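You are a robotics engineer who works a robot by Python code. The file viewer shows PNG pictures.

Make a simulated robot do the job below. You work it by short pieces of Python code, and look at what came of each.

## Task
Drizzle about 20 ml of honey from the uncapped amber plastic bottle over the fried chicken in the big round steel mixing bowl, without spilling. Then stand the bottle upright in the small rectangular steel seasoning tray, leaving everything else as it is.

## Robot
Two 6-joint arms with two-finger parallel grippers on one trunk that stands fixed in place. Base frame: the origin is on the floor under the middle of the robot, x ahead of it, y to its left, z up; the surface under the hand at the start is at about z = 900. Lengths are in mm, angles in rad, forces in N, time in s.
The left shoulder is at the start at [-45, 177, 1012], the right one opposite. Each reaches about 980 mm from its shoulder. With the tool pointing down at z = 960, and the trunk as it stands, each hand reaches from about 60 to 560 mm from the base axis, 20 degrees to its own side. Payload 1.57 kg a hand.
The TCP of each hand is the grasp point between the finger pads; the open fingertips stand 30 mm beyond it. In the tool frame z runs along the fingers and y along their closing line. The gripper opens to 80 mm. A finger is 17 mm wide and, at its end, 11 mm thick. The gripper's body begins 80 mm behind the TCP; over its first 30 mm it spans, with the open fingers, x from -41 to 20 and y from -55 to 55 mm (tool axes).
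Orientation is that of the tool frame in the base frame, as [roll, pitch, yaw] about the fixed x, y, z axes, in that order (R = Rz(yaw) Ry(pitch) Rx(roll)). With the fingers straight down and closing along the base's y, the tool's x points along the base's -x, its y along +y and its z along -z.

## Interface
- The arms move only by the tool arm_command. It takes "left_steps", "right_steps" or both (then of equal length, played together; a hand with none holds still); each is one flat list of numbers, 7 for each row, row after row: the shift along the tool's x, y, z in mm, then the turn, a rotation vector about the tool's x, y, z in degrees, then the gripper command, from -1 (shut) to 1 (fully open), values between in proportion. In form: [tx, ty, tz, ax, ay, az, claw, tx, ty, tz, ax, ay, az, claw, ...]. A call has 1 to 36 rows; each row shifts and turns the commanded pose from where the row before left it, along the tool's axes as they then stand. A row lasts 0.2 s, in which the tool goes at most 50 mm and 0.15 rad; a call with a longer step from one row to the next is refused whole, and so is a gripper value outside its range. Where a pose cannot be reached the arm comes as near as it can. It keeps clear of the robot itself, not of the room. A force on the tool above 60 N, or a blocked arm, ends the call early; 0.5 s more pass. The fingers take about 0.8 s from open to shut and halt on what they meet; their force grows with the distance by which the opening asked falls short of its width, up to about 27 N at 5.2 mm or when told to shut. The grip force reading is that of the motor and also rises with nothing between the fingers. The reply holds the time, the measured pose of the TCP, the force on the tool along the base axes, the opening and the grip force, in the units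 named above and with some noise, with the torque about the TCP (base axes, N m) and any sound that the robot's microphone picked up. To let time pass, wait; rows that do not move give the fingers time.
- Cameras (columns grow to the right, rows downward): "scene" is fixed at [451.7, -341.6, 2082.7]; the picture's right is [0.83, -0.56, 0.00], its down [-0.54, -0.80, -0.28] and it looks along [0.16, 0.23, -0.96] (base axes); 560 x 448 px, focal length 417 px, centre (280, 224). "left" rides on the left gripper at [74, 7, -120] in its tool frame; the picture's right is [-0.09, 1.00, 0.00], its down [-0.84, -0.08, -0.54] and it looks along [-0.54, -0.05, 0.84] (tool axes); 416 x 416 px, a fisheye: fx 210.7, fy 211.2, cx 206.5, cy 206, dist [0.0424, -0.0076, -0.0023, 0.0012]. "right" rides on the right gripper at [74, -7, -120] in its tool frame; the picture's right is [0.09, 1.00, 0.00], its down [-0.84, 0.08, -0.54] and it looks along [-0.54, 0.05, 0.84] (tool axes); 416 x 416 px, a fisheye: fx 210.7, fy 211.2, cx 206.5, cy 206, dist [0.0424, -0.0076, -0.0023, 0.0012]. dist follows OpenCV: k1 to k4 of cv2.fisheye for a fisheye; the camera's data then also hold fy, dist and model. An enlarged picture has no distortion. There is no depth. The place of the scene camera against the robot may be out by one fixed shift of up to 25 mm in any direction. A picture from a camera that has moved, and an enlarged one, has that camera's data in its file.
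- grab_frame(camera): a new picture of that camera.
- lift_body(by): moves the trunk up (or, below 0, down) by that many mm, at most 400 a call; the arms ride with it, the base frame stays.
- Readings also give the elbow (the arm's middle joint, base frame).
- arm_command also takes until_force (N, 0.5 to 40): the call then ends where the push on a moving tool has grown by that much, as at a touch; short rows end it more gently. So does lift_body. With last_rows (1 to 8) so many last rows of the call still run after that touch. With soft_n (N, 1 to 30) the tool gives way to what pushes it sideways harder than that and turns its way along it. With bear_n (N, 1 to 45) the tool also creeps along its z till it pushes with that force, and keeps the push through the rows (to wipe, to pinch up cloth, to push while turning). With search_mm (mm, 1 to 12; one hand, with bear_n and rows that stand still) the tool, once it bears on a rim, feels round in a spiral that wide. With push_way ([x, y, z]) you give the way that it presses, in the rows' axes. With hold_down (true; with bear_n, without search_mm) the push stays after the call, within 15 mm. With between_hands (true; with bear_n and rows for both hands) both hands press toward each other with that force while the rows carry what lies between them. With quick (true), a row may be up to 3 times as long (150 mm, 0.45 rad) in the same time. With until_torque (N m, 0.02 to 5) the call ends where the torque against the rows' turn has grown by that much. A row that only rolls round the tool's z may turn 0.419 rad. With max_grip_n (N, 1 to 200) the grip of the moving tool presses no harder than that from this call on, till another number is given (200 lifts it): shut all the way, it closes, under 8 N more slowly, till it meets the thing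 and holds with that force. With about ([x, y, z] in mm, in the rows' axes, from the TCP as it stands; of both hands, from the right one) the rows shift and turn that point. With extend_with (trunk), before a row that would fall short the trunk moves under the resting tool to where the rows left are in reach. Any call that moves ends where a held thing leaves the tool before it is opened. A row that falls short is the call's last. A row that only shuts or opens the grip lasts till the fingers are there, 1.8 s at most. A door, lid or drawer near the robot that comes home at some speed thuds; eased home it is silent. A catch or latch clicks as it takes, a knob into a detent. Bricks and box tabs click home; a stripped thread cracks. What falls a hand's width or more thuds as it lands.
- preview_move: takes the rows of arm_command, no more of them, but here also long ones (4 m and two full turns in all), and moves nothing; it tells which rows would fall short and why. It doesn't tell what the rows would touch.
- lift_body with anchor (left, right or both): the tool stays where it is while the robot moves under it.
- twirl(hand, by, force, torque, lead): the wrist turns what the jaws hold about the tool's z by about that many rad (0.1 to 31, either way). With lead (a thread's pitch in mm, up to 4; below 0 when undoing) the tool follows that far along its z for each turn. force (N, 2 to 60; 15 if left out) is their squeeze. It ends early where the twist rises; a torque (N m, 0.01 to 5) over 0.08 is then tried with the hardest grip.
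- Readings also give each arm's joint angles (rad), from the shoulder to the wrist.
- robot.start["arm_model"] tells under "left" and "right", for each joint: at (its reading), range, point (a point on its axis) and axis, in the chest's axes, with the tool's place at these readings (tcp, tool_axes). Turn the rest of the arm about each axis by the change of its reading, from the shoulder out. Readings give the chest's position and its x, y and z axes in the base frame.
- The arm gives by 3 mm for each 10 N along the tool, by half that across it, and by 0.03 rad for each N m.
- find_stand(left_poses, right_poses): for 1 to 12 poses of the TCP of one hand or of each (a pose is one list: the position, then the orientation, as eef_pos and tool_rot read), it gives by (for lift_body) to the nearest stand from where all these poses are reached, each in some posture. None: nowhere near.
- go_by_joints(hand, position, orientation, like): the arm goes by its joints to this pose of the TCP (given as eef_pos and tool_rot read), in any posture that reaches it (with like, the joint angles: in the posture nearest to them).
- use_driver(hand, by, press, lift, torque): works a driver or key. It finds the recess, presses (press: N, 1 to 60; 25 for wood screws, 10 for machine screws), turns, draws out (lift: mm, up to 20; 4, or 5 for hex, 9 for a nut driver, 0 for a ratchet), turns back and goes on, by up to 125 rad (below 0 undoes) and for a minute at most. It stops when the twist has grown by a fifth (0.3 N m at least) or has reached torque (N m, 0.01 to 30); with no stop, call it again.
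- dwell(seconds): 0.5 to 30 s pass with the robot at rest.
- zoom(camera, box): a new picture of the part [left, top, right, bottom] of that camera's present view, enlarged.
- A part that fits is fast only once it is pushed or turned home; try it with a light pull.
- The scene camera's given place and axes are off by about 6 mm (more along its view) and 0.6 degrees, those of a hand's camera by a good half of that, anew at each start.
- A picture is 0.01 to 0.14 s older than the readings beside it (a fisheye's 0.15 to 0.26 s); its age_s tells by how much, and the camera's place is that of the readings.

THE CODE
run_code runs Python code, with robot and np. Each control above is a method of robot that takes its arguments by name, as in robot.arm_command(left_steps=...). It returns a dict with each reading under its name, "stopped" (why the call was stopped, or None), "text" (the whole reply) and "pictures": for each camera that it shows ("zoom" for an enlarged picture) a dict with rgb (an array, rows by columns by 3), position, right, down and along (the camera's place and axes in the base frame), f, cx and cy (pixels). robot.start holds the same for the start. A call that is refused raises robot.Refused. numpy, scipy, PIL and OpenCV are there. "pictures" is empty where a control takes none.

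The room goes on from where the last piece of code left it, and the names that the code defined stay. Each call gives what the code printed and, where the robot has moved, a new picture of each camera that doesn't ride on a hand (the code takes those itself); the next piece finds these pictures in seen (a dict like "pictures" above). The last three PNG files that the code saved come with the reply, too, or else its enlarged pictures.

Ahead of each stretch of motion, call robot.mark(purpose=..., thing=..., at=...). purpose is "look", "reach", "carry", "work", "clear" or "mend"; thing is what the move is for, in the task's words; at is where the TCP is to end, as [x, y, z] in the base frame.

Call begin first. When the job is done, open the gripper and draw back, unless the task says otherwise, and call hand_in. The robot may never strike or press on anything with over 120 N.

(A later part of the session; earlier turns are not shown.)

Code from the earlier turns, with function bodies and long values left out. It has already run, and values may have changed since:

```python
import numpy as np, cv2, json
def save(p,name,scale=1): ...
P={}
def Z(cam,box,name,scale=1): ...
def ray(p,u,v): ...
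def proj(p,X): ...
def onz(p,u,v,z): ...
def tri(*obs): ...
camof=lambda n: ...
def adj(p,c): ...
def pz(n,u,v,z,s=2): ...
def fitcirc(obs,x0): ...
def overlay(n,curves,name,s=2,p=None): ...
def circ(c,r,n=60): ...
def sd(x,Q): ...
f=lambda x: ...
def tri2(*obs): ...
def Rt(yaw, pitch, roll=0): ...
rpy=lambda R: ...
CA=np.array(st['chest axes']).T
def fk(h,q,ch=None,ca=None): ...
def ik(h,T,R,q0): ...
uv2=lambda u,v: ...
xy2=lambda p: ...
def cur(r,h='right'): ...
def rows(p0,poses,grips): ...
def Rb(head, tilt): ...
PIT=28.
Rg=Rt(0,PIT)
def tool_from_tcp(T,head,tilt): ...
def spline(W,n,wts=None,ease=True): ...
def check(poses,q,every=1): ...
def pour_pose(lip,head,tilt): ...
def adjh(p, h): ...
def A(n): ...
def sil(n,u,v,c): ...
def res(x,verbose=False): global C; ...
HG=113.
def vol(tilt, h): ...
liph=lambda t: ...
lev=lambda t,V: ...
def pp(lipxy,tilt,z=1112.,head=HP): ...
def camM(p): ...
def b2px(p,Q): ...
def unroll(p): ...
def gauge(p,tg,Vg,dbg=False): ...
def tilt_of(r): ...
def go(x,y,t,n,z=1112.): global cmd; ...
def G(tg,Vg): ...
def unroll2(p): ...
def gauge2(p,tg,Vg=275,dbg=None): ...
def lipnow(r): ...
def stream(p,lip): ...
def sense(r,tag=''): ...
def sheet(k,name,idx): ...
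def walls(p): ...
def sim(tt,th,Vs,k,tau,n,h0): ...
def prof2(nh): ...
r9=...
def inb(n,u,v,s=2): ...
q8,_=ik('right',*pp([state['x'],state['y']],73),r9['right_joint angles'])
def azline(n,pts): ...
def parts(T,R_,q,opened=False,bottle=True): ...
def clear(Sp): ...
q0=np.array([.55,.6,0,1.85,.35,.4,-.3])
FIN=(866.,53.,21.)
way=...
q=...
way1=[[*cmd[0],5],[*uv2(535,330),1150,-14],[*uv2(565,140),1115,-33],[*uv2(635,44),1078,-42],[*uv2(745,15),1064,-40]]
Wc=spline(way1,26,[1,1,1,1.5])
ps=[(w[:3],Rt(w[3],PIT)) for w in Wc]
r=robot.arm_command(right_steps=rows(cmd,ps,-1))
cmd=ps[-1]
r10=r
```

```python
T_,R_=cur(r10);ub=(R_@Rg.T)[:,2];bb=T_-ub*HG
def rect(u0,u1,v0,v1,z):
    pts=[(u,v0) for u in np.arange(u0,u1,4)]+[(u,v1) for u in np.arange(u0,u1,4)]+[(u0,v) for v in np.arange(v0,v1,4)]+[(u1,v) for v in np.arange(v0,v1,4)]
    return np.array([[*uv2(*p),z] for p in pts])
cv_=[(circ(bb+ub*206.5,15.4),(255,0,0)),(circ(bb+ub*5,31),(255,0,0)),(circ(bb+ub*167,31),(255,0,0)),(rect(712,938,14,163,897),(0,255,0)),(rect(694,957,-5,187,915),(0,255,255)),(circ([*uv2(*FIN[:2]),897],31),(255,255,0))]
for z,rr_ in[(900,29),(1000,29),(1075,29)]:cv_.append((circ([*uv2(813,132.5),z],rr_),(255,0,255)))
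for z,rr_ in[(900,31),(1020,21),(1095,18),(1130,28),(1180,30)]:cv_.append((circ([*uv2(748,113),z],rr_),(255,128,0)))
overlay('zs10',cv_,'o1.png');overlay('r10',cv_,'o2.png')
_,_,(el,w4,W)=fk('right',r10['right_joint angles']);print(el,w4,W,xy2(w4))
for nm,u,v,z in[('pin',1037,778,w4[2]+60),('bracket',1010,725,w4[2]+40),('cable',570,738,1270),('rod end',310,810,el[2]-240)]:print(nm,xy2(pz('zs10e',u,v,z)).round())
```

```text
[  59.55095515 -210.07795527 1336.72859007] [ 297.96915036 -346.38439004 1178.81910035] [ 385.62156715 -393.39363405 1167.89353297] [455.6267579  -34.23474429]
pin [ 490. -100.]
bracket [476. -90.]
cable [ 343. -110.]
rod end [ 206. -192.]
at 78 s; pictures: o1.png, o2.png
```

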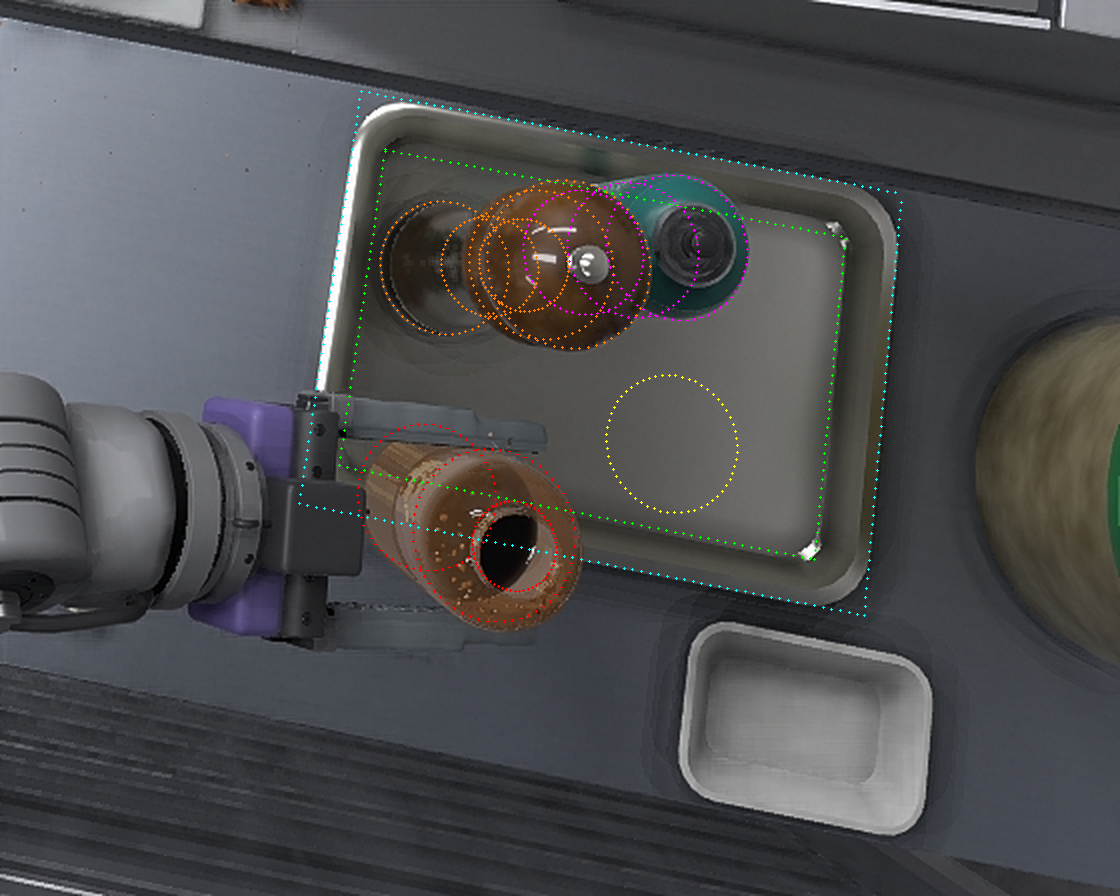

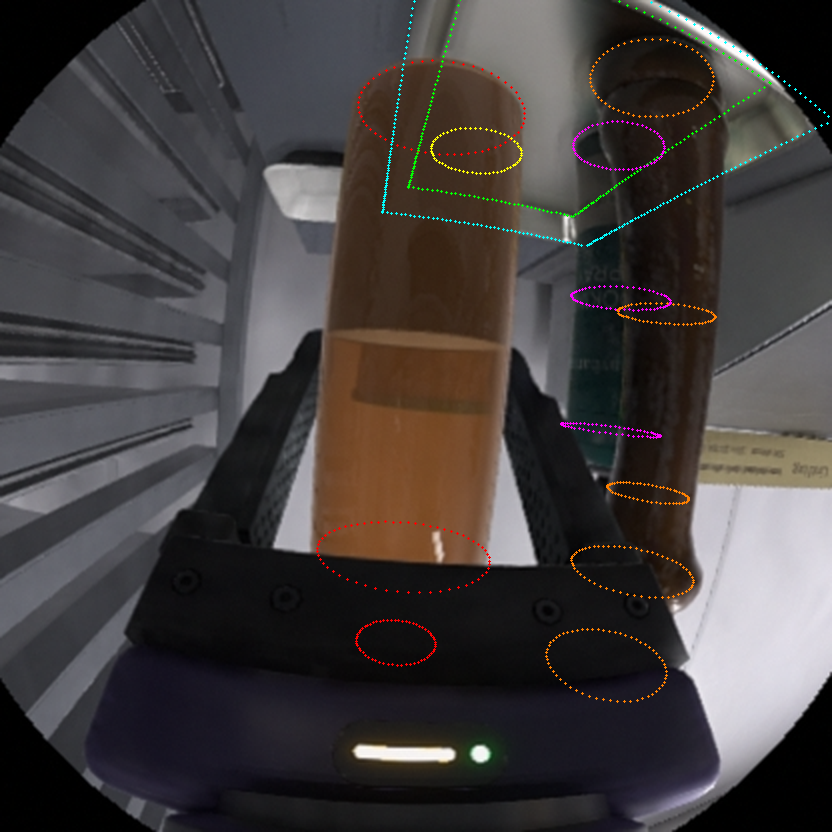

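```python
def armpt(n,u,v,q,lat,h='right'):
    _,_,(el,w4,W)=fk(h,q);rad=(W-w4)/100;up=CA[:,2];rt=np.cross(rad,up)
    o,d=ray(A(n),(u+.5)/2-.5,(v+.5)/2-.5);t=((el+rt*lat-o)@rt)/(d@rt);X=o+t*d-el;return round(X@rad),round(X@up)
q9=r9['right_joint angles'];print(q8.round(2),q9,r10['right_joint angles'])
for lat in(55,65,75):
    print(lat,'zs8',armpt('zs8',385,518,q8,lat),armpt('zs8',462,562,q8,lat),'el',armpt('zs_el',465,470,q9,lat),armpt('zs_el',752,528,q9,lat),'10',armpt('zs10e',290,806,r10['right_joint angles'],lat),'left',armpt('zs8',40,150,r9['left_joint angles'],lat,'left'),armpt('zs8',205,292,r9['left_joint angles'],lat,'left'))
Sp,q,e=parts(np.array([*uv2(866,54),1010]),Rt(-24,PIT),q0);print(q.round(2),[xy2(a).round() for a in fk('right',q)[2]],clear(Sp))
```

```text
[-0.33  0.81  0.    1.65 -1.54  0.63  0.27] [-0.291, 0.574, 0.0, 1.436, -0.504, 0.419, 0.532] [0.489, 0.213, 0.0, 1.984, -0.401, 0.429, 0.524]
55 zs8 (3, 28) (4, -311) el (0, 28) (3, -314) 10 (60, -72) left (6, 52) (6, -260)
65 zs8 (4, 67) (5, -256) el (6, 67) (8, -259) 10 (25, -191) left (6, 66) (6, -240)
75 zs8 (5, 106) (7, -202) el (11, 106) (13, -204) 10 (-11, -309) left (6, 80) (6, -221)
[ 0.57  0.62  0.    1.94  0.41  0.41 -0.38] [array([310., -90.]), array([587., -37.]), array([685., -16.])] {'mill': (28, 'body'), 'can': (16, 'finger'), 'rack': (13, 'rod'), 'tub': (92, 'finger')}
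at 78 s; pictures: none, as the robot has not moved
```

```python
FIN=(865.,54.,21.);T_,R_=cur(r10)
Wc=spline([[*T_,-40.3],[*uv2(812,23),1060,-33],[*uv2(856,49),1049,-25.5],[*uv2(864,54),1036,-24],[*uv2(865,54),1020,-24]],14,[1,1,1,1.5])
ps=[(w[:3],Rt(w[3],PIT)) for w in Wc]
robot.mark(purpose='carry',thing='amber honey bottle, into the steel seasoning tray',at=[*uv2(*FIN[:2]),1010.])
r=robot.arm_command(right_steps=rows((T_,R_),ps,-1));cmd=ps[-1]
print(r['time_s'],r['stopped'],r['right_eef_pos'],xy2(r['right_eef_pos']),tilt_of(r),r['right_contact_force'])
if r['stopped'] is None and np.linalg.norm(np.array(r['right_eef_pos'])-cmd[0])<4 and abs(r['right_contact_force'][2]+3.8)<2.5:
    dn=[(cmd[0]-[0,0,2.*k],cmd[1]) for k in range(1,10)]
    r=robot.arm_command(right_steps=rows(cmd,dn,-1),until_force=3.5);print(r['text'])
r11=r
P['r11']=robot.grab_frame(camera='right')['pictures']['right'];save(P['r11'],'r.png',2)
_=Z('scene',[300,300,450,430],'zs11',2)
```

```text
81.1 None [651.1, -572.7, 1021.6] [865.35727882  55.43717165] 0.45267628307460495 [0.7, 0.5, -3.3]
time_s: 83.2
left_eef_pos: [631.3, 263.1, 1201.9]
left_tool_rot: [3.14, 0.606, 2.395]
left_contact_force: [1.5, 0.3, 0.2]
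left_ft_torque: [-0.01, -0.04, 0.01]
left_grip_width: 79.9
left_gripper_force: 0.0
left_joint angles: [0.314, 0.548, 0.0, 1.094, 0.606, 1.189, -1.21]
left_elbow: [162.5, 233.4, 1282.5]
right_eef_pos: [651.1, -571.6, 1010.1]
right_tool_rot: [-3.141, 1.089, 2.723]
right_contact_force: [-0.3, -0.8, -4.6]
right_ft_torque: [-0.01, 0.0, 0.02]
right_grip_width: 61.0
right_gripper_force: 24.1
right_joint angles: [0.562, 0.614, 0.0, 1.946, 0.394, 0.401, -0.372]
right_elbow: [154.1, -279.2, 1270.2]
right joints allow a turn about the tool's z of: [3.316, -2.618]
trunk travel left (down, up): [-293.0, 35.0]
chest position: [-75.1, 0.5, 1015.5]
chest axes: [[0.9923, 0.0, -0.124], [0.0, 1.0, 0.0001], [0.124, -0.0001, 0.9923]]
stopped in row 7 (right hand): the force on the tool changed by as much as was asked; the commanded pose now lies on the row's line, as far along as the tool got
zs11 (448, 560, 3) {'position': array([ 451.7, -341.6, 2082.7]), 'right': array([ 0.8295, -0.5585,  0.    ]), 'down': array([-0.5362, -0.7963, -0.28  ]), 'along': array([ 0.1564,  0.2323, -0.96  ]), 'f': 1438.5, 'cx': -47.4, 'cy': -261.9, 'age_s': 0.075}
at 84 s; pictures: scene, r.png, zs11.png
```

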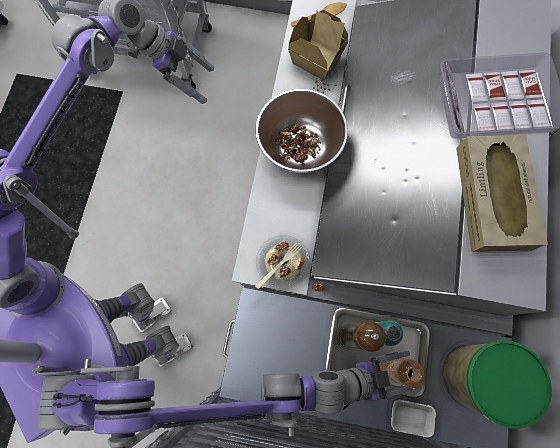

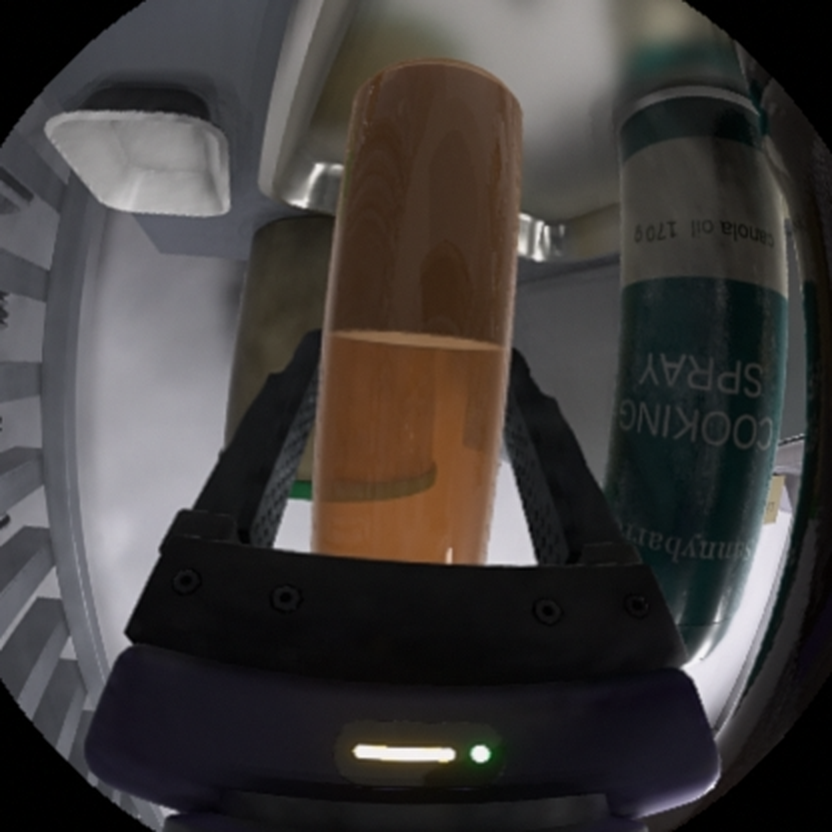

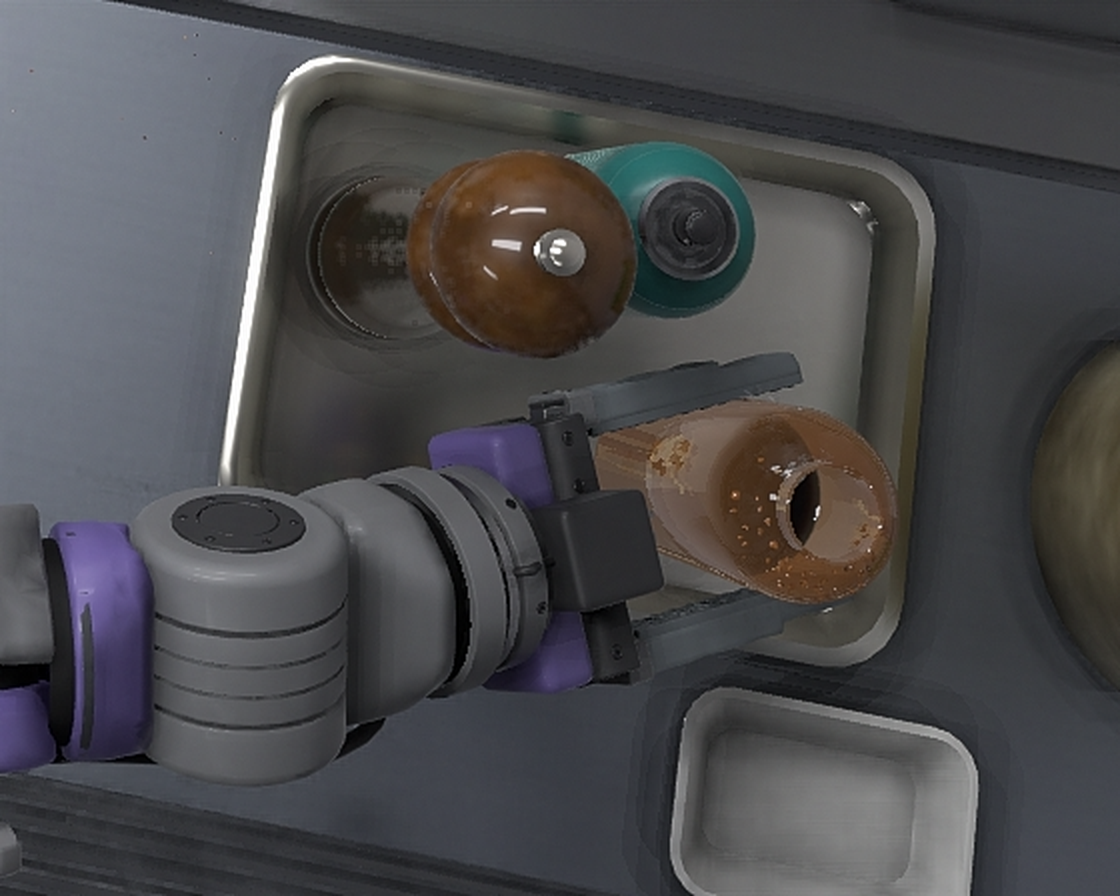

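```python
T_,R_=cur(r11)
r=robot.arm_command(right_steps=rows((T_,R_),[(T_-[0,0,1.5],R_)]*5,-1));r12=r
print(r['time_s'],r['stopped'],r['right_eef_pos'],tilt_of(r),r['right_contact_force'],r.get('right_mean force'),r['right_ft_torque'])
```

```text
84.6 None [650.6, -571.2, 1010.0] 0.34485341127405156 [1.8, -0.3, 2.7] [1.09, -0.51, 2.02] [-0.01, 0.04, -0.01]
at 85 s; pictures: scene
```

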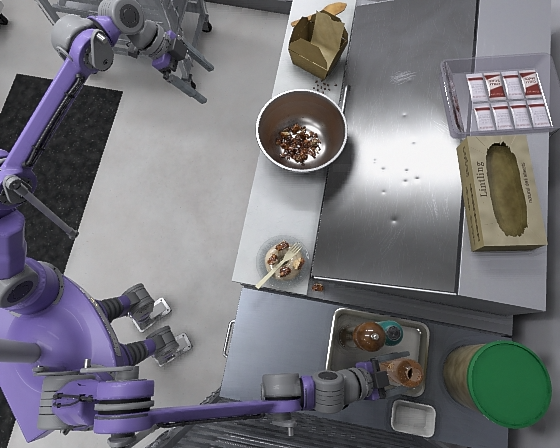

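```python
T_,R_=cur(r12);z_=R_[:,2]
way=[[*T_,-24],[*(T_-36*z_),-24],[*(T_-72*z_),-26],[*uv2(750,12),1075,-37],[*uv2(680,20),1115,-41],[*uv2(610,45),1160,-42]]
Wc=spline(way,17,[1,1,1,1.5]);ps=[(w[:3],Rt(w[3],PIT)) for w in Wc]
q=np.array(r12['right_joint angles']);ok=True
for T,Rr in ps:
    Sp,q,e=parts(T,Rr,q,opened=True,bottle=False);c=clear(Sp)
    fb=min(np.hypot(*((T+Rr@[0,y*37,z])[:2]-T_[:2]))-31.2 for y in(-1,1) for z in np.arange(-60,40,5))
    print(xy2(T).round(),round(T[2]),c['mill'],c['can'],c['rack'],round(fb,1))
print(robot.preview_move(right_steps=rows((T_,R_),ps,0.85))['text'])
```

```text
[861.  55.] 1012 (20, 'fbase') (6, 'finger') (17, 'rod') 5.8
[852.  52.] 1016 (16, 'fbase') (6, 'finger') (24, 'fore') 5.8
[839.  47.] 1024 (15, 'fbase') (6, 'finger') (25, 'fore') 5.7
[822.  40.] 1033 (19, 'fbase') (6, 'finger') (22, 'fore') 8.2
[803.  33.] 1044 (19, 'finger') (12, 'finger') (25, 'fore') 17.4
[785.  25.] 1055 (22, 'finger') (24, 'finger') (26, 'fore') 29.5
[766.  17.] 1065 (24, 'finger') (38, 'finger') (32, 'fore') 43.2
[748.  12.] 1076 (27, 'finger') (51, 'finger') (36, 'fore') 59.1
[729.  11.] 1087 (27, 'finger') (63, 'finger') (41, 'fore') 77.4
[708.  14.] 1099 (30, 'finger') (76, 'finger') (46, 'fore') 97.1
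[688.  18.] 1110 (35, 'finger') (90, 'finger') (54, 'fore') 116.9
[669.  23.] 1122 (42, 'finger') (104, 'finger') (60, 'fore') 135.9
[650.  29.] 1134 (52, 'finger') (120, 'finger') (66, 'wrist') 154.5
[634.  35.] 1144 (65, 'finger') (136, 'finger') (70, 'wrist') 171.1
[621.  40.] 1153 (76, 'finger') (148, 'finger') (73, 'wrist') 184.2
[613.  44.] 1158 (84, 'finger') (156, 'finger') (76, 'wrist') 192.4
[610.  45.] 1160 (87, 'finger') (159, 'finger') (77, 'wrist') 194.8
every row is in reach
at 85 s; pictures: scene
```

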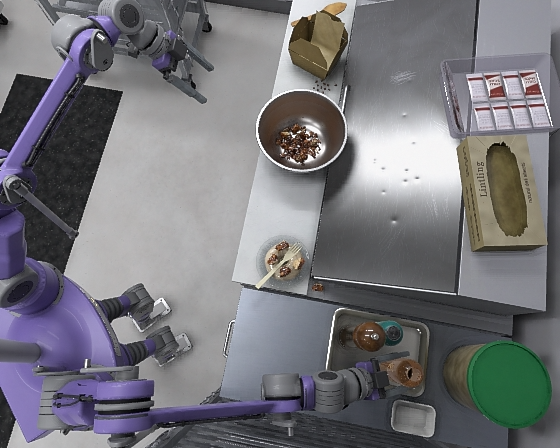

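```python
robot.mark(purpose='clear',thing='amber honey bottle',at=ps[-1][0].tolist())
r=robot.arm_command(right_steps=[0,0,0,0,0,0,0.82]);print(r['right_grip_width'],r['right_contact_force'],r['right_eef_pos'],r['stopped'])
if r['right_grip_width']>70:
    r=robot.arm_command(right_steps=rows((T_,R_),ps,[0.82]*11+[1]*6));print(r['text'])
P['r13']=robot.grab_frame(camera='right')['pictures']['right'];save(P['r13'],'r.png',2)
_=Z('scene',[310,290,470,448],'zs13',2)
_=Z('scene',[245,75,360,190],'zs13b',2)
```

```text
73.2 [0.3, -0.9, 0.7] [651.0, -571.4, 1010.1] None
time_s: 90.2
left_eef_pos: [629.1, 265.2, 1201.4]
left_tool_rot: [3.14, 0.61, 2.395]
left_contact_force: [0.1, 0.6, -0.5]
left_ft_torque: [-0.01, -0.02, 0.02]
left_grip_width: 79.9
left_gripper_force: 0.0
left_joint angles: [0.314, 0.548, 0.0, 1.094, 0.606, 1.189, -1.21]
left_elbow: [159.3, 232.0, 1284.6]
right_eef_pos: [464.1, -402.1, 1160.9]
right_tool_rot: [-3.136, 1.079, 2.422]
right_contact_force: [0.7, -0.2, 1.1]
right_ft_torque: [0.03, 0.0, -0.02]
right_grip_width: 79.7
right_gripper_force: 0.0
right_joint angles: [0.281, -0.204, 0.0, 1.7, -0.756, 0.562, 0.925]
right_elbow: [-69.5, -157.6, 1354.7]
right joints allow a turn about the tool's z of: [2.094, -3.84]
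trunk travel left (down, up): [-293.0, 35.0]
chest position: [-75.2, 0.6, 1015.5]
chest axes: [[0.9923, 0.0, -0.1237], [0.0, 1.0, 0.0], [0.1237, 0.0, 0.9923]]
zs13 (448, 560, 3) {'position': array([ 451.7, -341.6, 2082.7]), 'right': array([ 0.8295, -0.5585,  0.    ]), 'down': array([-0.5362, -0.7963, -0.28  ]), 'along': array([ 0.1564,  0.2323, -0.96  ]), 'f': 1183.6, 'cx': -31.9, 'cy': -187.1, 'age_s': 0.114}
zs13b (448, 560, 3) {'position': array([ 451.7, -341.6, 2082.7]), 'right': array([ 0.8295, -0.5585,  0.    ]), 'down': array([-0.5362, -0.7963, -0.28  ]), 'along': array([ 0.1564,  0.2323, -0.96  ]), 'f': 1626.1, 'cx': 192.3, 'cy': 580.5, 'age_s': 0.08}
at 91 s; pictures: scene, r.png, zs13.png, zs13b.png
```

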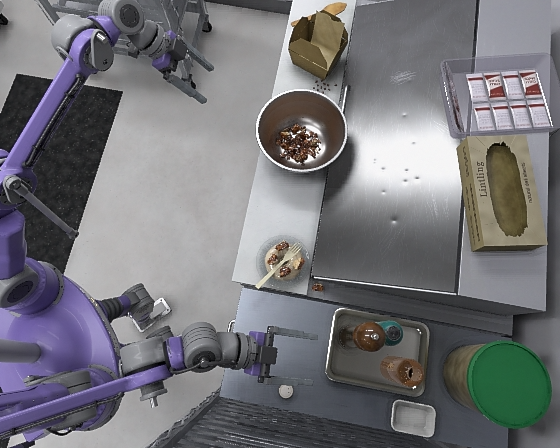

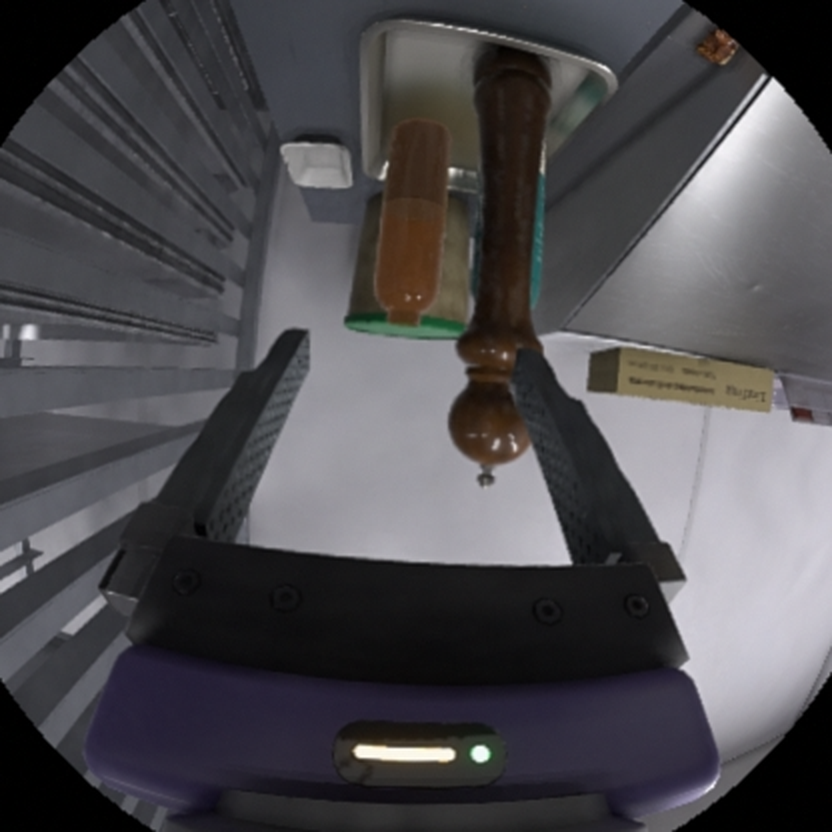

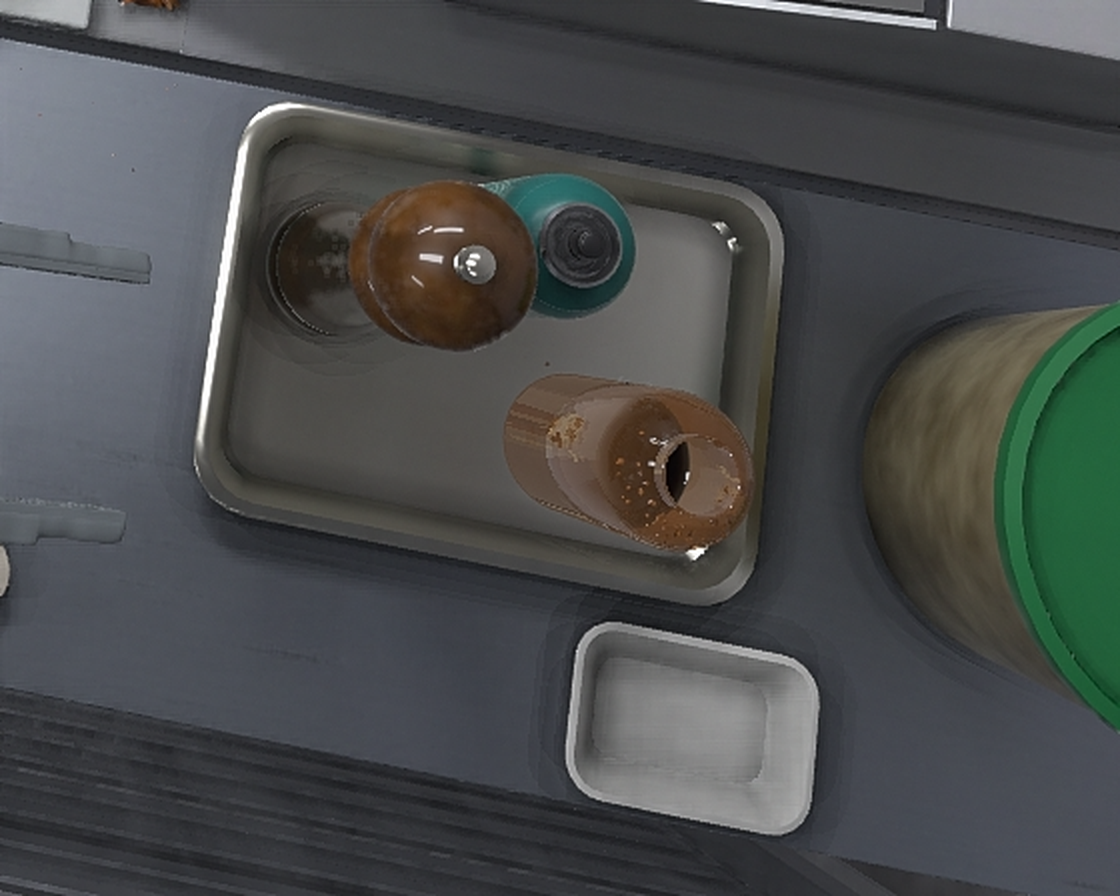

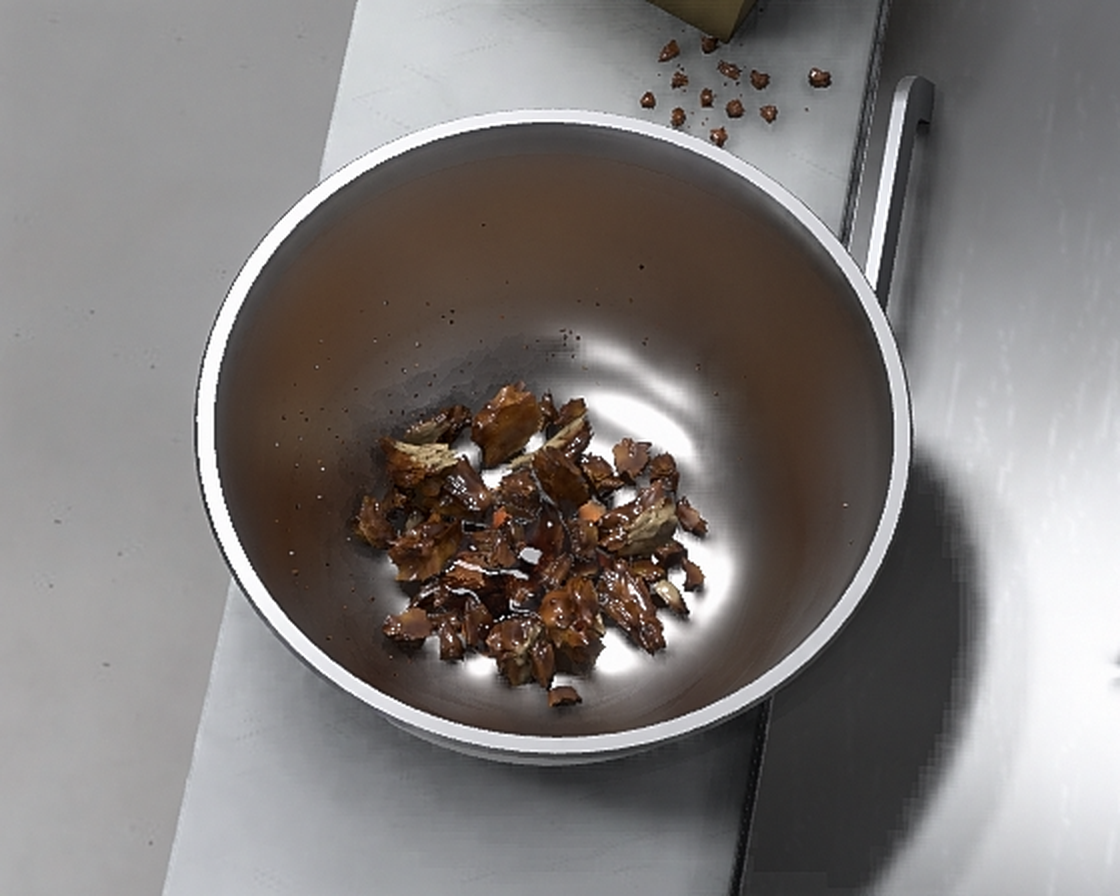

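```python
Z('scene',[215,220,335,320],'zs14',2)
Z('scene',[235,160,335,240],'zs15',2)
_=Z('scene',[370,335,430,390],'zs16',2)
```

```text
zs14 (448, 560, 3) {'position': array([ 451.7, -341.6, 2082.7]), 'right': array([ 0.8295, -0.5585,  0.    ]), 'down': array([-0.5362, -0.7963, -0.28  ]), 'along': array([ 0.1564,  0.2323, -0.96  ]), 'f': 1870.0, 'cx': 302.4, 'cy': 17.9, 'age_s': 0.08}
zs15 (448, 560, 3) {'position': array([ 451.7, -341.6, 2082.7]), 'right': array([ 0.8295, -0.5585,  0.    ]), 'down': array([-0.5362, -0.7963, -0.28  ]), 'along': array([ 0.1564,  0.2323, -0.96  ]), 'f': 2337.5, 'cx': 252.0, 'cy': 358.4, 'age_s': 0.08}
zs16 (448, 560, 3) {'position': array([ 451.7, -341.6, 2082.7]), 'right': array([ 0.8295, -0.5585,  0.    ]), 'down': array([-0.5362, -0.7963, -0.28  ]), 'along': array([ 0.1564,  0.2323, -0.96  ]), 'f': 3400.1, 'cx': -697.5, 'cy': -904.1, 'age_s': 0.08}
at 91 s; pictures: zs14.png, zs15.png, zs16.png
```

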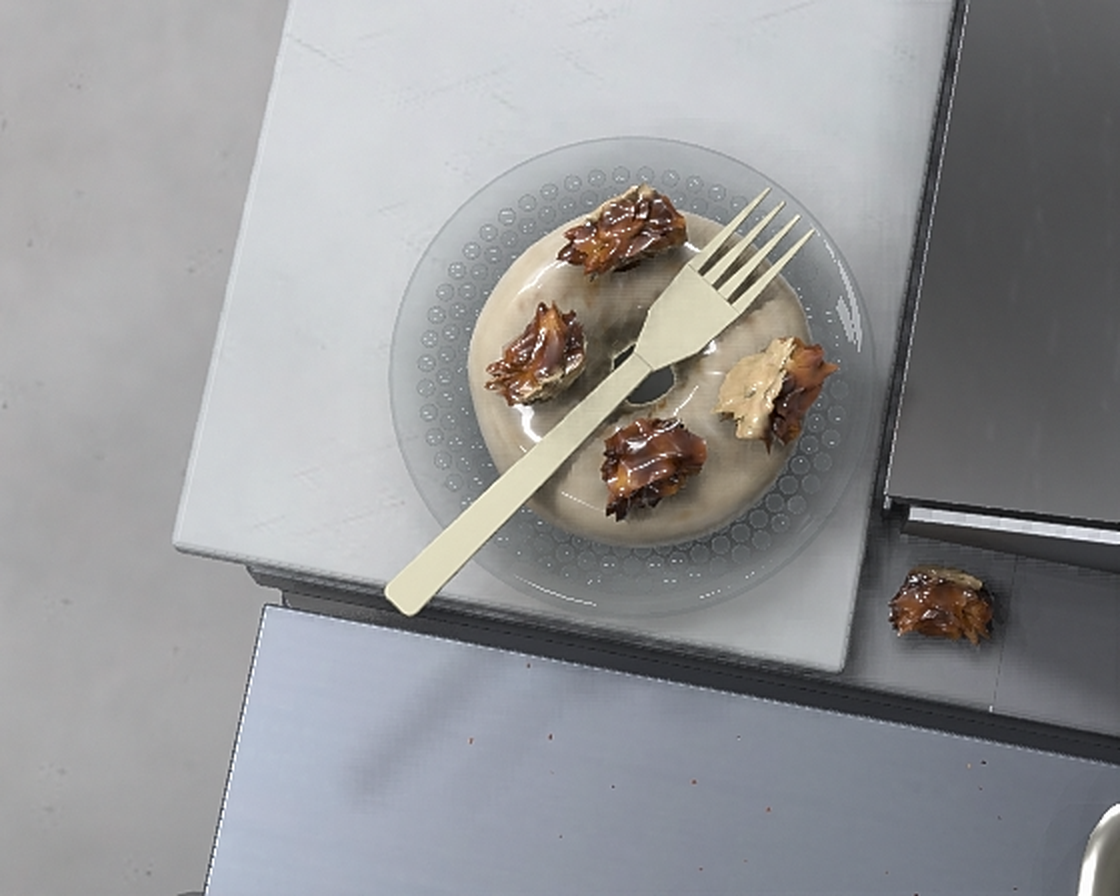

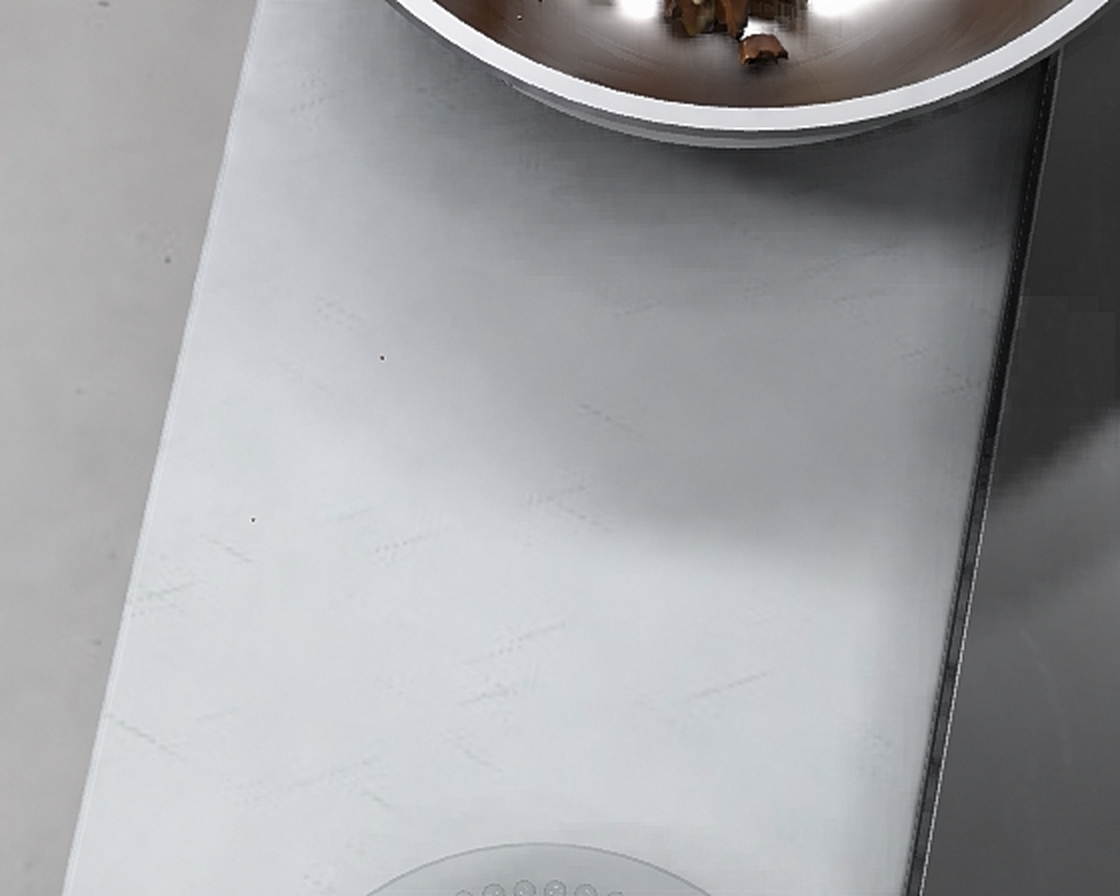

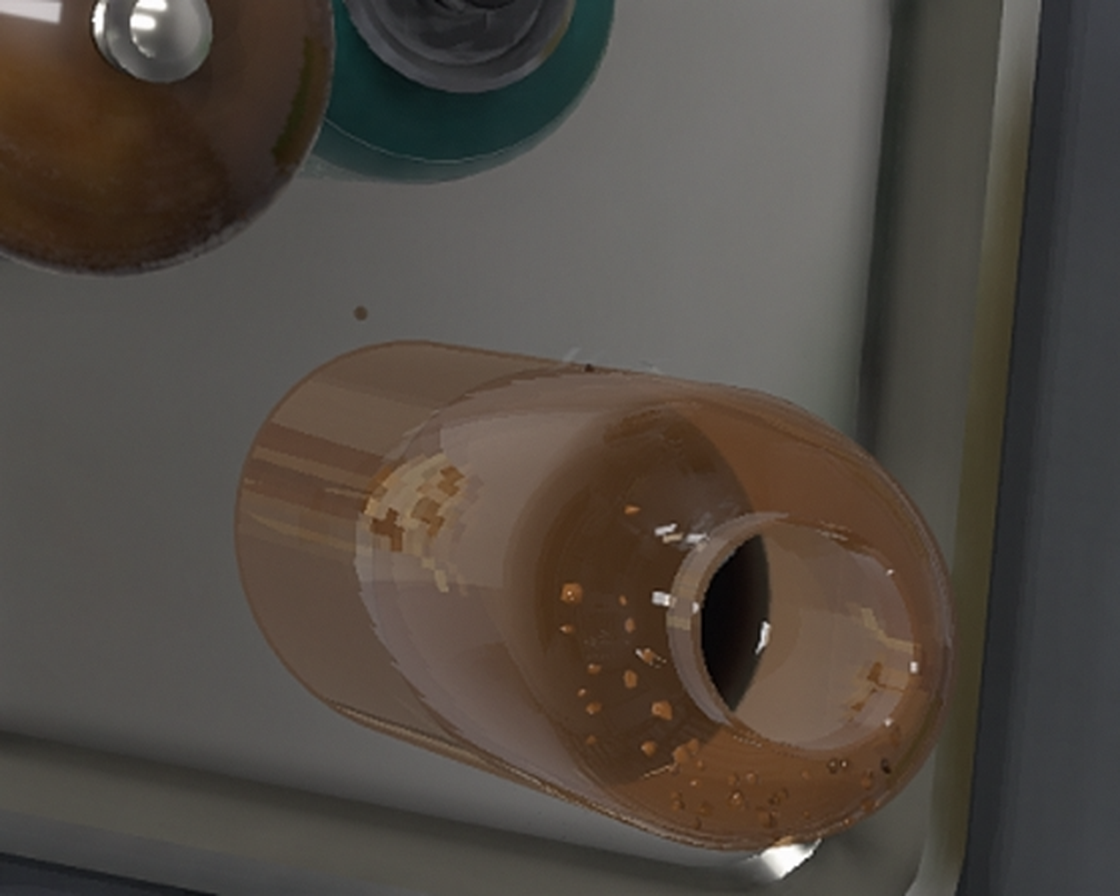

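Request:
hand_in()

```text
Handed in.
```

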